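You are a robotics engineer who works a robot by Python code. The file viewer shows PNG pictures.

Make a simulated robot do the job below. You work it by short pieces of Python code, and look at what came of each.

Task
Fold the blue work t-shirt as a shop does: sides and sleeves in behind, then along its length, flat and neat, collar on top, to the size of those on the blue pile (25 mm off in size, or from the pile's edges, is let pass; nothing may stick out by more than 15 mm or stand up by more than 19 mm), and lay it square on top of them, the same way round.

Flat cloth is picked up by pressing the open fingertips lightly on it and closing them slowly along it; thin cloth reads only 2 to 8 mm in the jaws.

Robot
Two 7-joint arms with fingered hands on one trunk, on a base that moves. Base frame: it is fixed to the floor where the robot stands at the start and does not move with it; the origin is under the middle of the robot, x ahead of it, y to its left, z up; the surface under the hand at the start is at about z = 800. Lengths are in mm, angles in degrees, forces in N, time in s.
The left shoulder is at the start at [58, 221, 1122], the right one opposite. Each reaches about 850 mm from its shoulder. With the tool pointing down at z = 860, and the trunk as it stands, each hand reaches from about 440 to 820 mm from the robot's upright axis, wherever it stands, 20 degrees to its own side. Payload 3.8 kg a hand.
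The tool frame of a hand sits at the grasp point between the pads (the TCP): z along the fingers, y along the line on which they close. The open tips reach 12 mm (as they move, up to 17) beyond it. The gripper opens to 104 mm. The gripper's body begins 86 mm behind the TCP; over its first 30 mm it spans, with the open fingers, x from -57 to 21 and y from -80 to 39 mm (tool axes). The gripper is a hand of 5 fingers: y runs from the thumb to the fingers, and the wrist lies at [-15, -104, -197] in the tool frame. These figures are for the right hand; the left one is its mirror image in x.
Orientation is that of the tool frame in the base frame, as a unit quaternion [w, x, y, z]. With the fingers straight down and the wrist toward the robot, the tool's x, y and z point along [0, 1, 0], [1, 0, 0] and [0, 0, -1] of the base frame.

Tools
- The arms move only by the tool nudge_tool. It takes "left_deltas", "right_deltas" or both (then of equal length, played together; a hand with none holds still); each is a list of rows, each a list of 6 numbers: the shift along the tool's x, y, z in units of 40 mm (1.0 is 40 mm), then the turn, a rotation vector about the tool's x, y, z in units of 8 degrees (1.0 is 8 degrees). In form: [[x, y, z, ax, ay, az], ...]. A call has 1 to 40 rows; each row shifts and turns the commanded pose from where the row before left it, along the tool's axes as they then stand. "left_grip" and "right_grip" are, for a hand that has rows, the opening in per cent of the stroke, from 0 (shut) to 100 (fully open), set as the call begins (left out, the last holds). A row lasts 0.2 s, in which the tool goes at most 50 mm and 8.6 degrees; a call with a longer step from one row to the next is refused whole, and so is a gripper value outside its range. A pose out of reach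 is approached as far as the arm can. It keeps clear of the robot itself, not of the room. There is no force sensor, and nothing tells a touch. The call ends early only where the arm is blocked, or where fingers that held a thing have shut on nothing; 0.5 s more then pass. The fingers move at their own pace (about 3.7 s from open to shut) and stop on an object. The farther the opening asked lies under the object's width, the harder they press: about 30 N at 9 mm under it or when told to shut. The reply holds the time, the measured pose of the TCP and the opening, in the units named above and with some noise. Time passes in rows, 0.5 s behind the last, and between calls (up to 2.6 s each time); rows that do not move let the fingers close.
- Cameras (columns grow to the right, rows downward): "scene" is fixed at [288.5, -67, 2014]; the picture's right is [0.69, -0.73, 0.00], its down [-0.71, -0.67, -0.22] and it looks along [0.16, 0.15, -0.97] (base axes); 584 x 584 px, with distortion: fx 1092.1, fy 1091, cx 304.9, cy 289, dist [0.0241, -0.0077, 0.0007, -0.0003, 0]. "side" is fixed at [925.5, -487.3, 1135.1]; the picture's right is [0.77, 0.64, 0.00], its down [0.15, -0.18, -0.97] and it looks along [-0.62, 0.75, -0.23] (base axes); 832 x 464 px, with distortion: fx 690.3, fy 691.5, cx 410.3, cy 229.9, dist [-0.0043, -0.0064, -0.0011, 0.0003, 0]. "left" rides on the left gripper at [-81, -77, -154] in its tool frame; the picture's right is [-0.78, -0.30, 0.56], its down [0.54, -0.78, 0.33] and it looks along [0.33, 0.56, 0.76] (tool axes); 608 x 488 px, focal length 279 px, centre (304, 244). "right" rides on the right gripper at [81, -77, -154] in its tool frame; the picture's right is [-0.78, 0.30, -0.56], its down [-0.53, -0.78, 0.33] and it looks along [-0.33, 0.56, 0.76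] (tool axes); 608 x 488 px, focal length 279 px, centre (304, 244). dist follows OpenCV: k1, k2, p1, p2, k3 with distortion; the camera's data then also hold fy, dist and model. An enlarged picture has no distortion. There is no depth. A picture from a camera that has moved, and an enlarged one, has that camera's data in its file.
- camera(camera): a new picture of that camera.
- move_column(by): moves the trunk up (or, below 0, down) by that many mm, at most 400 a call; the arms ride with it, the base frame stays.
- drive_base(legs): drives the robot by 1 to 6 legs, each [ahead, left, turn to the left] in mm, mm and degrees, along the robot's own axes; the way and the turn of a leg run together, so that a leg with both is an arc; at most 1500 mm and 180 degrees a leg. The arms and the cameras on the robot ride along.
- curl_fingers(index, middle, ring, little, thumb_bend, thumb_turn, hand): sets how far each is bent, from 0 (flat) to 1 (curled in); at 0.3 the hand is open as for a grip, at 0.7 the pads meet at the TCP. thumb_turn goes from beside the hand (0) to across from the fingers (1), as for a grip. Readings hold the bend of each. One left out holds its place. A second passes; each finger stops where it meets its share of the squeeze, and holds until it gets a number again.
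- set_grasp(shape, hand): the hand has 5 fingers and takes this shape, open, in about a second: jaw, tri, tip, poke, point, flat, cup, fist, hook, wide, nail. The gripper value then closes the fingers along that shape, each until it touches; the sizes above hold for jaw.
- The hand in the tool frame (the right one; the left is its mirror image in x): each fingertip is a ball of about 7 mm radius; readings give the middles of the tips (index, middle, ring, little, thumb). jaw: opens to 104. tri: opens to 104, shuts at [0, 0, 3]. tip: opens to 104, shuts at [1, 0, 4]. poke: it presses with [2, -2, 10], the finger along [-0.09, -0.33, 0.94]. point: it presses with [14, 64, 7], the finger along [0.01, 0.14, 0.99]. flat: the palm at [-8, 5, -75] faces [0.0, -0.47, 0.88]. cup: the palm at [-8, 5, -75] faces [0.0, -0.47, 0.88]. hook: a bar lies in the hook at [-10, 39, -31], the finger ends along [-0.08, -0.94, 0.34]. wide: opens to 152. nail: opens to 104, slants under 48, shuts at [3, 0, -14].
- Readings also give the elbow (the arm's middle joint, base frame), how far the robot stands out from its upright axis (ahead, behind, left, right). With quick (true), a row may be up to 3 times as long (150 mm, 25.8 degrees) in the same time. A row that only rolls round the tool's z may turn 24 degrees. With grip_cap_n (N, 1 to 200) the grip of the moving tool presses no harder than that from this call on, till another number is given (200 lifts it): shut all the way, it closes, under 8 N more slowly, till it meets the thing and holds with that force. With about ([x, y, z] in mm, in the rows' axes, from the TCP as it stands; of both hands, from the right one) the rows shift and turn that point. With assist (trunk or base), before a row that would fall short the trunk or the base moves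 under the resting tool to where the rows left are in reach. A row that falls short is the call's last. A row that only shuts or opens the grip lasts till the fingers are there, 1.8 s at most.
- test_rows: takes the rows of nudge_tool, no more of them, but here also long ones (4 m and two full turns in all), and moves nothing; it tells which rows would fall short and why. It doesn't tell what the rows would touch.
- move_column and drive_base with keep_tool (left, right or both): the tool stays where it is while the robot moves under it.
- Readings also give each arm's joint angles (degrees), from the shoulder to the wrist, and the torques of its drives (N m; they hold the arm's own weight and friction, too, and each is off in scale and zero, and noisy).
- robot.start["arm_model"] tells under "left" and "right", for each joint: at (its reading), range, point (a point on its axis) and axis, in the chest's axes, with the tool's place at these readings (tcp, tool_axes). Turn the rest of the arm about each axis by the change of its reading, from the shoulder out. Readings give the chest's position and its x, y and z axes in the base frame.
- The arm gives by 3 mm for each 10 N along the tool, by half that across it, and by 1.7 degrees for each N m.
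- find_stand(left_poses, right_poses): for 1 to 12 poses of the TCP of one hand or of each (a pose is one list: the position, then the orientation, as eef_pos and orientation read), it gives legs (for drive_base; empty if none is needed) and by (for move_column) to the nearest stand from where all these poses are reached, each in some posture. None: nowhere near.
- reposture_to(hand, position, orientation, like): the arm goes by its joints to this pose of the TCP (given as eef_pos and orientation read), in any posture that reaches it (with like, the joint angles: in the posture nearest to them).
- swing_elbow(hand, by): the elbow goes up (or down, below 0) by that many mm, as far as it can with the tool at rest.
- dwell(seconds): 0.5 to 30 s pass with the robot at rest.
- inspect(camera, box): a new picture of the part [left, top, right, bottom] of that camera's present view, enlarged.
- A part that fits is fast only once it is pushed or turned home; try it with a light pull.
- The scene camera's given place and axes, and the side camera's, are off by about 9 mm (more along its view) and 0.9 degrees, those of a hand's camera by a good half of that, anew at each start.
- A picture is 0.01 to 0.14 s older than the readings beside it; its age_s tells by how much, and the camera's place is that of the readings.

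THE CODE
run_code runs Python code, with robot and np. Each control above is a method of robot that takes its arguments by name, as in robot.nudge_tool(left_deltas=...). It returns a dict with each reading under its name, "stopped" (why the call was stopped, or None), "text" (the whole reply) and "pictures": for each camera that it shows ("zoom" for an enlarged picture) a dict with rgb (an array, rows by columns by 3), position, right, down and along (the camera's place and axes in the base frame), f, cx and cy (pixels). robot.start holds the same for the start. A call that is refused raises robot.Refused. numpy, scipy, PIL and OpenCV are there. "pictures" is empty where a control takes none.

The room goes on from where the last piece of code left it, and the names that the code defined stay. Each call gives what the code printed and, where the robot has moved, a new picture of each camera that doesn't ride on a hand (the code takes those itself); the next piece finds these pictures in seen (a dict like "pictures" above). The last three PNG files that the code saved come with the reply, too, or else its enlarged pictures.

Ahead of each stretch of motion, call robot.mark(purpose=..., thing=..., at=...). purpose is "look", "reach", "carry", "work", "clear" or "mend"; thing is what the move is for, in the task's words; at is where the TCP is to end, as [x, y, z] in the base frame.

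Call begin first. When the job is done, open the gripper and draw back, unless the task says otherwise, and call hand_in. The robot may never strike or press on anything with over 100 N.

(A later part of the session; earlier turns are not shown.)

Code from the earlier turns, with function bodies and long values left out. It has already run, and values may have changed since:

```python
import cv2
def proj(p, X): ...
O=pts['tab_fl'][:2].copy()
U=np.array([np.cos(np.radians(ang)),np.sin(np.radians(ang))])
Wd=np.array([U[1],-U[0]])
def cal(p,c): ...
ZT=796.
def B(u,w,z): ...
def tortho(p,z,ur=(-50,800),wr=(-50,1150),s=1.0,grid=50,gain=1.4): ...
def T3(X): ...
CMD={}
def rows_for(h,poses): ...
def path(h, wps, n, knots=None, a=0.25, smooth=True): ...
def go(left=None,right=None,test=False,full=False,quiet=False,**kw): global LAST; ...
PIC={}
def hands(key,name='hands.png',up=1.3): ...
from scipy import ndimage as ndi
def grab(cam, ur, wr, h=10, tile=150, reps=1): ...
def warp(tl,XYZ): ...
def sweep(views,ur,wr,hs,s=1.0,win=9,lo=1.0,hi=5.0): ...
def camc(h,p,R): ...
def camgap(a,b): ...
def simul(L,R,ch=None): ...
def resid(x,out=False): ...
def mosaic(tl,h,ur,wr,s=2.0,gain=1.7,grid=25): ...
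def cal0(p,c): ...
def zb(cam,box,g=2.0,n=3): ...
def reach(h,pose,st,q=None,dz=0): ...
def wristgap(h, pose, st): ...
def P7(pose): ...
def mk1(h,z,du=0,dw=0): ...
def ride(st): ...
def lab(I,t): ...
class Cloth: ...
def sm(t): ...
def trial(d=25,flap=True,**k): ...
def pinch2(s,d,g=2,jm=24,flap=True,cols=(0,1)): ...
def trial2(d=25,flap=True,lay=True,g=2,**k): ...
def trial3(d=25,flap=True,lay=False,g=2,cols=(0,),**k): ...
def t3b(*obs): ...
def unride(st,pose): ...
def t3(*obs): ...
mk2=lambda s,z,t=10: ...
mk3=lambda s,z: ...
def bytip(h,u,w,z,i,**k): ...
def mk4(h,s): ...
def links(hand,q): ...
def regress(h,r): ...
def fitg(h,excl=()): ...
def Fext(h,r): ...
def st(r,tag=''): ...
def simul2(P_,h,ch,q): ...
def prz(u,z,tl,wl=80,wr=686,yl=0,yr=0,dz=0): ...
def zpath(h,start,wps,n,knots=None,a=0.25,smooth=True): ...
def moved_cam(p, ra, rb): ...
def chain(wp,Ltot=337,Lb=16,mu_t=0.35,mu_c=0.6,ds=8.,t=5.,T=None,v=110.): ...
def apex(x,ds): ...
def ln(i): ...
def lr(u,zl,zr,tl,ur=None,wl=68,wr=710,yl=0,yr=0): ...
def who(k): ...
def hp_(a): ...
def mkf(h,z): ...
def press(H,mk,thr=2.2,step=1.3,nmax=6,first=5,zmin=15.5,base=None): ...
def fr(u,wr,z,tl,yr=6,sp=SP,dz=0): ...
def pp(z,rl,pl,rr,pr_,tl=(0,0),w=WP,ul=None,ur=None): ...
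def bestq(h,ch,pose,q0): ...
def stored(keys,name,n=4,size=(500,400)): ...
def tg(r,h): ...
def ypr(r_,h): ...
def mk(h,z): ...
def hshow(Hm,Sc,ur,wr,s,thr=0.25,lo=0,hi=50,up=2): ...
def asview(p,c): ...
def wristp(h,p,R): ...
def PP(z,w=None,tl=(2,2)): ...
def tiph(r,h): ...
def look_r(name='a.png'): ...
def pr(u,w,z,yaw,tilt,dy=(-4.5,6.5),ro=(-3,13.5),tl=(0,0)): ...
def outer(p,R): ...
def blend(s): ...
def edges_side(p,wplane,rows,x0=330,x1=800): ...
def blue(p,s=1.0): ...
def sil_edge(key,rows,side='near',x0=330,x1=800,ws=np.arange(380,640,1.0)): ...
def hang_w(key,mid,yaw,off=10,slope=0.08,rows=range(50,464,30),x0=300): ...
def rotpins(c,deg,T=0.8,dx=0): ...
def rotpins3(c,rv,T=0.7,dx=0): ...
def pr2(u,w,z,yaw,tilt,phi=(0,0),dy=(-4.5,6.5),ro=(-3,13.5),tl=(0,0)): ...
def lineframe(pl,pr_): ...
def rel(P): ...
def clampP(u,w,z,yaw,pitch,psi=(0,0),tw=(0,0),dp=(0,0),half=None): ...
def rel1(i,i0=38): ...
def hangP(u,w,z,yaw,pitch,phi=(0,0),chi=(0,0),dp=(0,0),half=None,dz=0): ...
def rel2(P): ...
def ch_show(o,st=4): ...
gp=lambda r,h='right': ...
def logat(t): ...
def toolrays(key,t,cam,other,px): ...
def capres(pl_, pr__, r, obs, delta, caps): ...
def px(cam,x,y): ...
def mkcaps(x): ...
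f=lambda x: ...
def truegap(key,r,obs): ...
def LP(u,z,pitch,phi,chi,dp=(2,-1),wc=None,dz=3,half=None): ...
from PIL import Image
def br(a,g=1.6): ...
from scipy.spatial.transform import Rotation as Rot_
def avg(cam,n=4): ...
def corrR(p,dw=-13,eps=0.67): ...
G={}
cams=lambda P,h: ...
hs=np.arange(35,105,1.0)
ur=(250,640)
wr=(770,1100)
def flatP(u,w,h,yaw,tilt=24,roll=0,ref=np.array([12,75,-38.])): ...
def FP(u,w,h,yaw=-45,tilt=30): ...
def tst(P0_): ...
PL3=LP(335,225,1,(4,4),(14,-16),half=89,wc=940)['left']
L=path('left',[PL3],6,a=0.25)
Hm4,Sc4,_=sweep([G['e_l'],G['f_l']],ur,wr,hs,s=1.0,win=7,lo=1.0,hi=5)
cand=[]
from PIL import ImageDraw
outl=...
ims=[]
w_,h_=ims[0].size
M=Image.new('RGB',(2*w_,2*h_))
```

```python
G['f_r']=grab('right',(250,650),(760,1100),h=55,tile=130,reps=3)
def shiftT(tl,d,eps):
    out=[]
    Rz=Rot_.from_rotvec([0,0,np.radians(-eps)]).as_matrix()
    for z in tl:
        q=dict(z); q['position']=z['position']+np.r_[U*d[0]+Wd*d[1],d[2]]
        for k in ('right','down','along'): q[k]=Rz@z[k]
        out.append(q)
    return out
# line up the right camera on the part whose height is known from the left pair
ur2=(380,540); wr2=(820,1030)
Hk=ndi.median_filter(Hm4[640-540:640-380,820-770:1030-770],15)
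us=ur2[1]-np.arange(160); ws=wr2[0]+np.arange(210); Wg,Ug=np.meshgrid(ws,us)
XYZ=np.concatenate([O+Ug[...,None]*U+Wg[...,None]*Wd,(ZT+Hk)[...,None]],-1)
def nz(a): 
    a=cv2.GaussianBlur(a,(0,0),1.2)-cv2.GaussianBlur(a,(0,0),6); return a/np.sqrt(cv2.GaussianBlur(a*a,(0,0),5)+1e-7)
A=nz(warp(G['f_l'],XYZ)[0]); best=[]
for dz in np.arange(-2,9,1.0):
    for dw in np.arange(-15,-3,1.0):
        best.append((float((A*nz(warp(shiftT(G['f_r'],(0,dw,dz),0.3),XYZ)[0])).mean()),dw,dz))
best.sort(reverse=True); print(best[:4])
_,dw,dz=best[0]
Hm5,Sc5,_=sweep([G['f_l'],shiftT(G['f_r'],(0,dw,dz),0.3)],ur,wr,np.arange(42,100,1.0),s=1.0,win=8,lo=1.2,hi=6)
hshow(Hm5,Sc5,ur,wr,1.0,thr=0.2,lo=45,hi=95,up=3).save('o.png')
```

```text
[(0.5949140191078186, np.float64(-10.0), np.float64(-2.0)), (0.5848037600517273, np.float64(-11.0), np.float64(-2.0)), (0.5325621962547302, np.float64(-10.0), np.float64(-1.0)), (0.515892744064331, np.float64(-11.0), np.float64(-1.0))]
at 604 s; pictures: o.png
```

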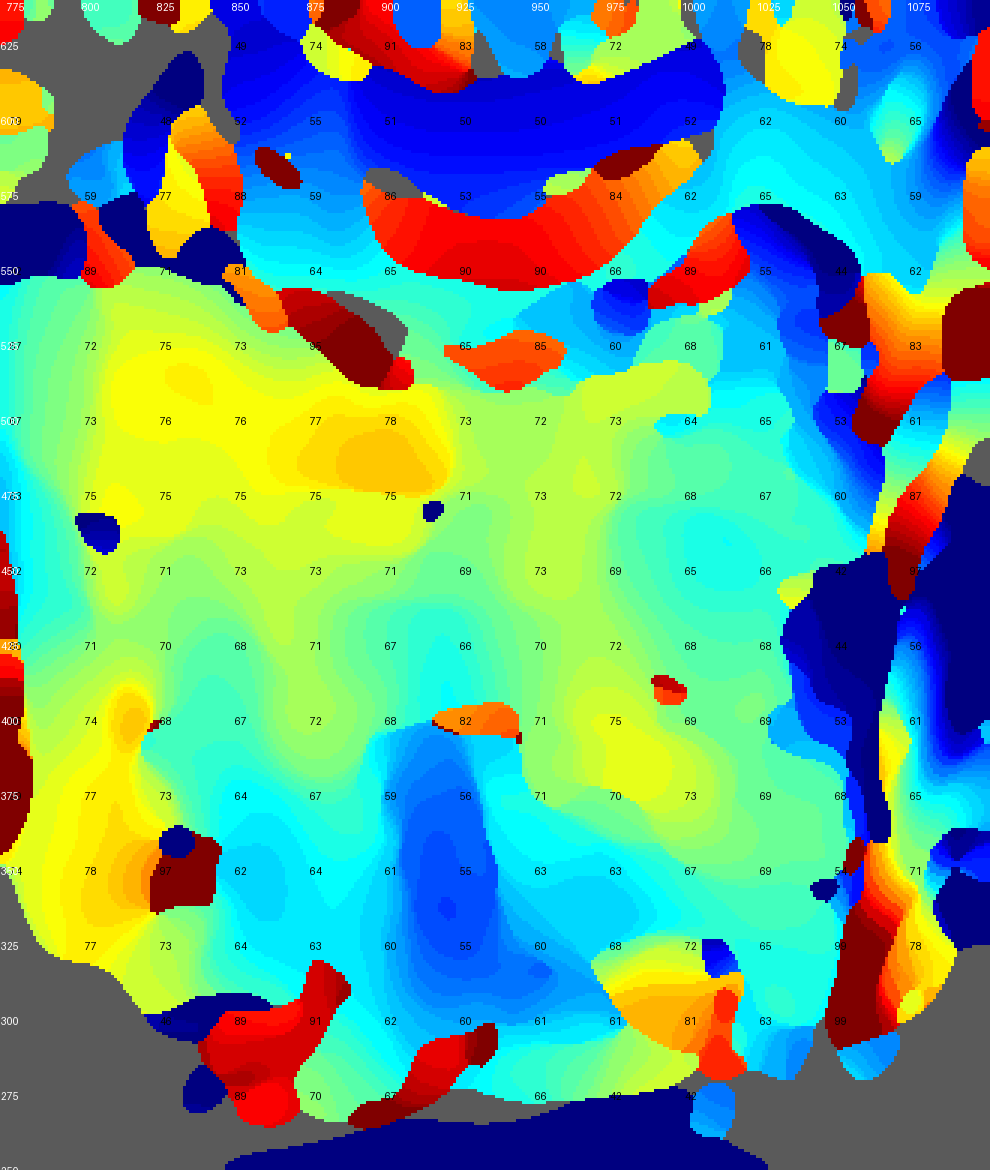

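```python
for (u_,z,pit,wc,chi) in [(240,185,24,900,-16),(235,190,26,870,-8),(230,195,28,850,0),(235,200,28,830,6),(225,200,30,800,12)]:
    P=LP(u_,z,pit,(4,4),(8,chi),half=89,wc=wc)
    R=path('right',[P['right']],8)
    print(u_,z,pit,wc,chi,outer(*P['right']),'cam',T3(camc('right',*P['right'])).round(),end=' ')
    _=simul(None,R)
PL4=LP(270,235,12,(4,4),(10,-16),half=89,wc=730)['left']
_=simul(path('left',[PL4],8),None); print(T3(camc('left',*PL4)).round())
```

```text
240 185 24 900 -16 [1066, 1058, 1042, 1057] cam [ 79. 919. 289.] right max err 0.1 min margin 4 end q [ -1.  27.  24. 140.  45. -61.  11.] elbow [-214.  998.   74.] max elbow w 1005
235 190 26 870 -8 [1062, 1037, 1012, 1028] cam [ 63. 911. 288.] right max err 0.1 min margin 3 end q [ -3.  28.  24. 141.  53. -59.   5.] elbow [-220. 1001.   77.] max elbow w 1005
230 195 28 850 0 [1067, 1026, 990, 1008] cam [ 49. 915. 286.] right max err 0.2 min margin 4 end q [ -3.  30.  25. 140.  64. -57.  -3.] elbow [-222. 1007.   81.] max elbow w 1007
235 200 28 830 6 [1065, 1011, 969, 987] cam [ 53. 914. 292.] right max err 0.1 min margin 6 end q [  0.  32.  22. 138.  69. -58.  -5.] elbow [-207. 1018.   85.] max elbow w 1018
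225 200 30 800 12 [1051, 986, 936, 956] cam [ 40. 904. 285.] right max err 0.1 min margin 5 end q [ -1.  31.  20. 139.  73. -57. -10.] elbow [-212. 1014.   83.] max elbow w 1014
left max err 0.3 min margin 2 end q [104.  54. -81. 142.  45. -85.  87.] elbow [141. 244. 348.] max elbow w 438
[120. 677. 371.]
at 604 s; pictures: none, as the robot has not moved
```

```python
PRf=LP(238,185,24,(4,4),(8,-8),half=89,wc=880)['right']
PLf=LP(290,245,6,(4,4),(14,-16),half=89,wc=830)['left']
L=path('left',[PLf],8); R=path('right',[PRf],8)
_=simul(L,R); print(min(camgap(a,b) for a,b in zip(L,R)).round(), max(max(outer(*p)) for p in R))
t=robot.test_rows(left_deltas=rows_for('left',L),right_deltas=rows_for('right',R))['text']; print(t[:60])
if t.startswith('every row is in reach'):
    robot.mark(purpose='clear',thing='blue work t-shirt on the pile',at=PRf[0].tolist())
    r=go(L,R,left_grip=100,right_grip=100)
    print(tiph(r,'left'),tiph(r,'right'))
    hands('end')
    G['z_r']=grab('right',(250,650),(760,1100),h=55,tile=130,reps=2)
    G['z_l']=grab('left',(250,650),(760,1100),h=55,tile=130,reps=2)
    ims=[mosaic(G[k],62,(230,660),(740,1120),s=2.0,gain=1.9) for k in ('z_l','z_r')]
    w_,h_=ims[0].size
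    M=Image.new('RGB',(2*w_,h_))
    for i,im in enumerate(ims): M.paste(im,(i*w_,0))
    M.save('o.png')
```

```text
left max err 0.1 min margin 22 end q [105.  33. -80. 122.  51. -85.  83.] elbow [189. 339. 359.] max elbow w 443
right max err 0.1 min margin 5 end q [ -1.  30.  24. 139.  55. -60.   5.] elbow [-215. 1009.   81.] max elbow w 1009
178.0 1092
every row is in reach
left fingertips at the last pose, as n
t 605.6 stopped None base [-187.5  627.7] -10.1 chest z 1131.7
left [289.8 741.1 245.2] w=96.0 elbow [189. 339. 359.] err [-0.2  0.1 -1.3] rot [-0.3 -0.   0.1]
right [237.5 969.6 183.2] w=102.8 elbow [-216. 1008.   82.] err [-0.5  0.6 -0.3] rot [-0.1  0.  -0.2]
[286.9, 280.6, 282.2, 284.7, 301.9] [207.8, 202.7, 203.0, 211.6, 141.6]
at 606 s; pictures: scene, side, hands.png, o.png
```

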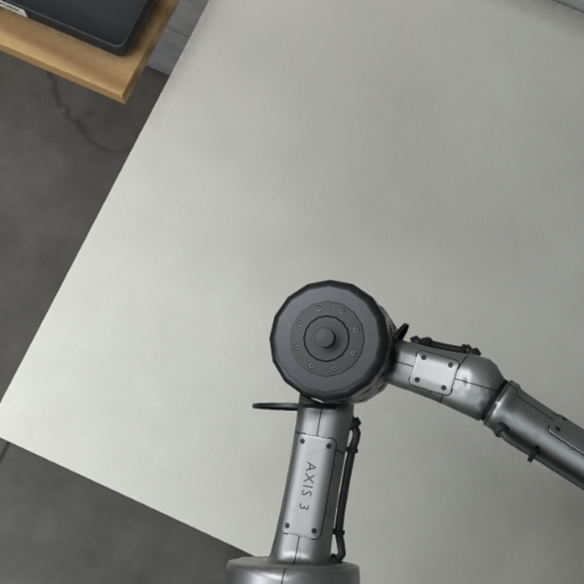

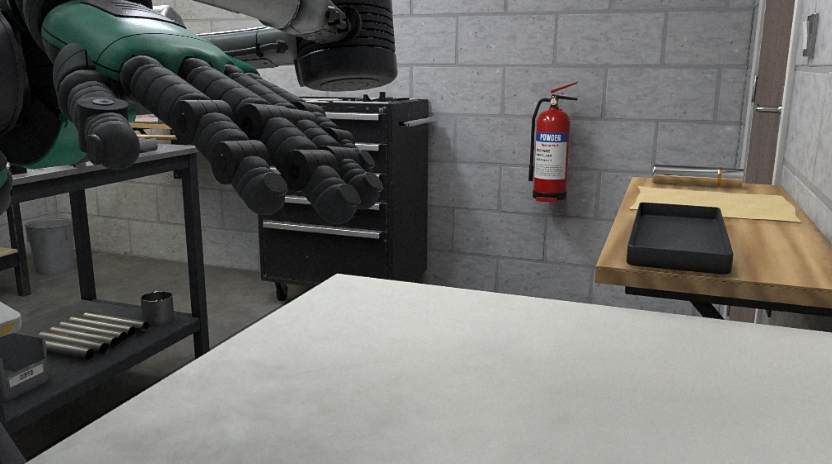

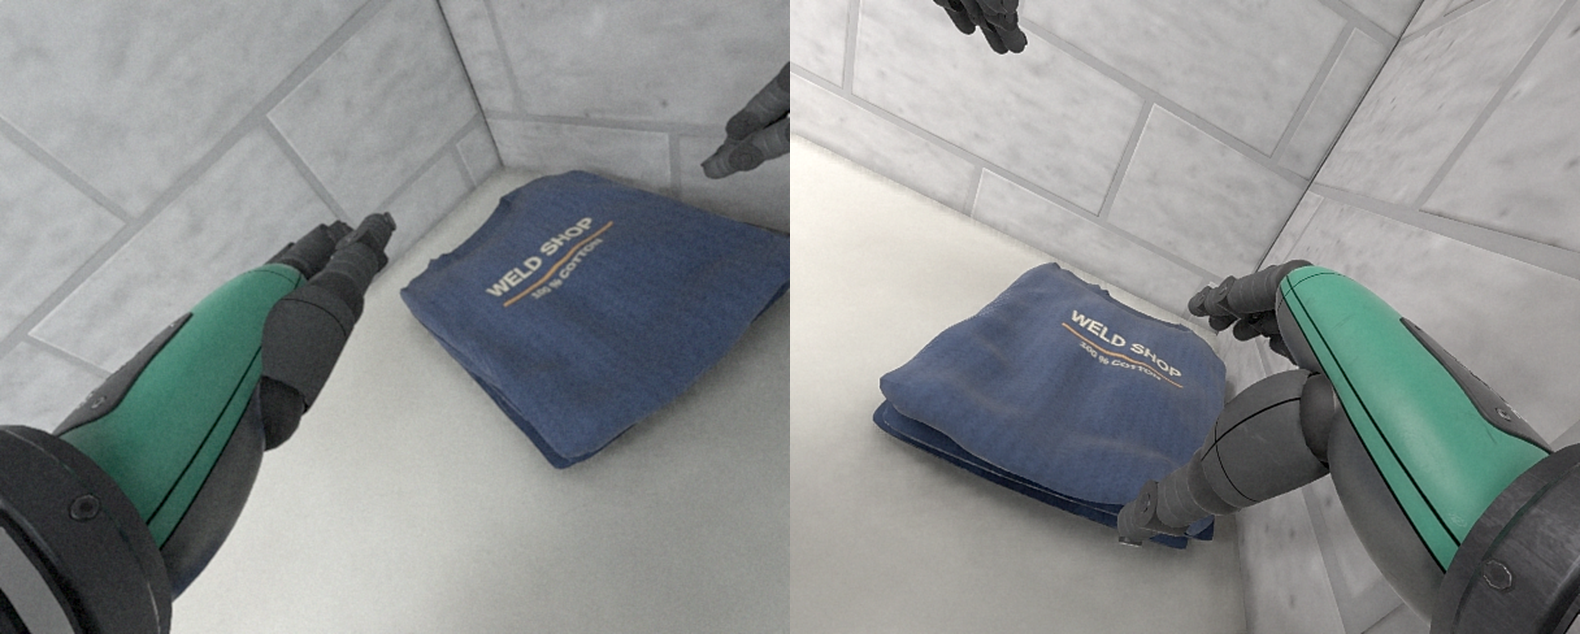

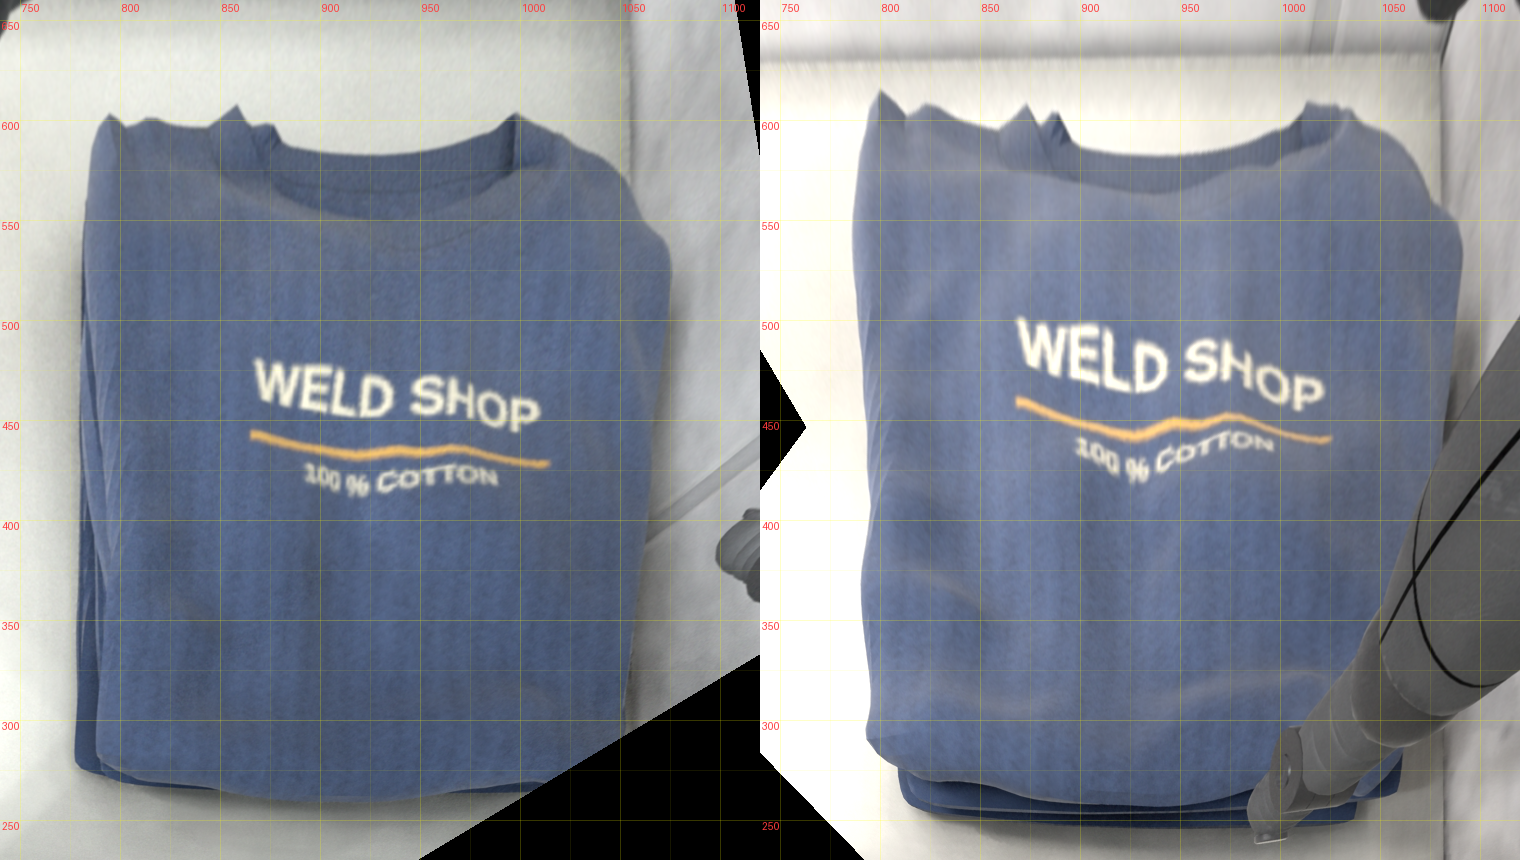

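Request:
hand_in()

```text
Handed in.
```

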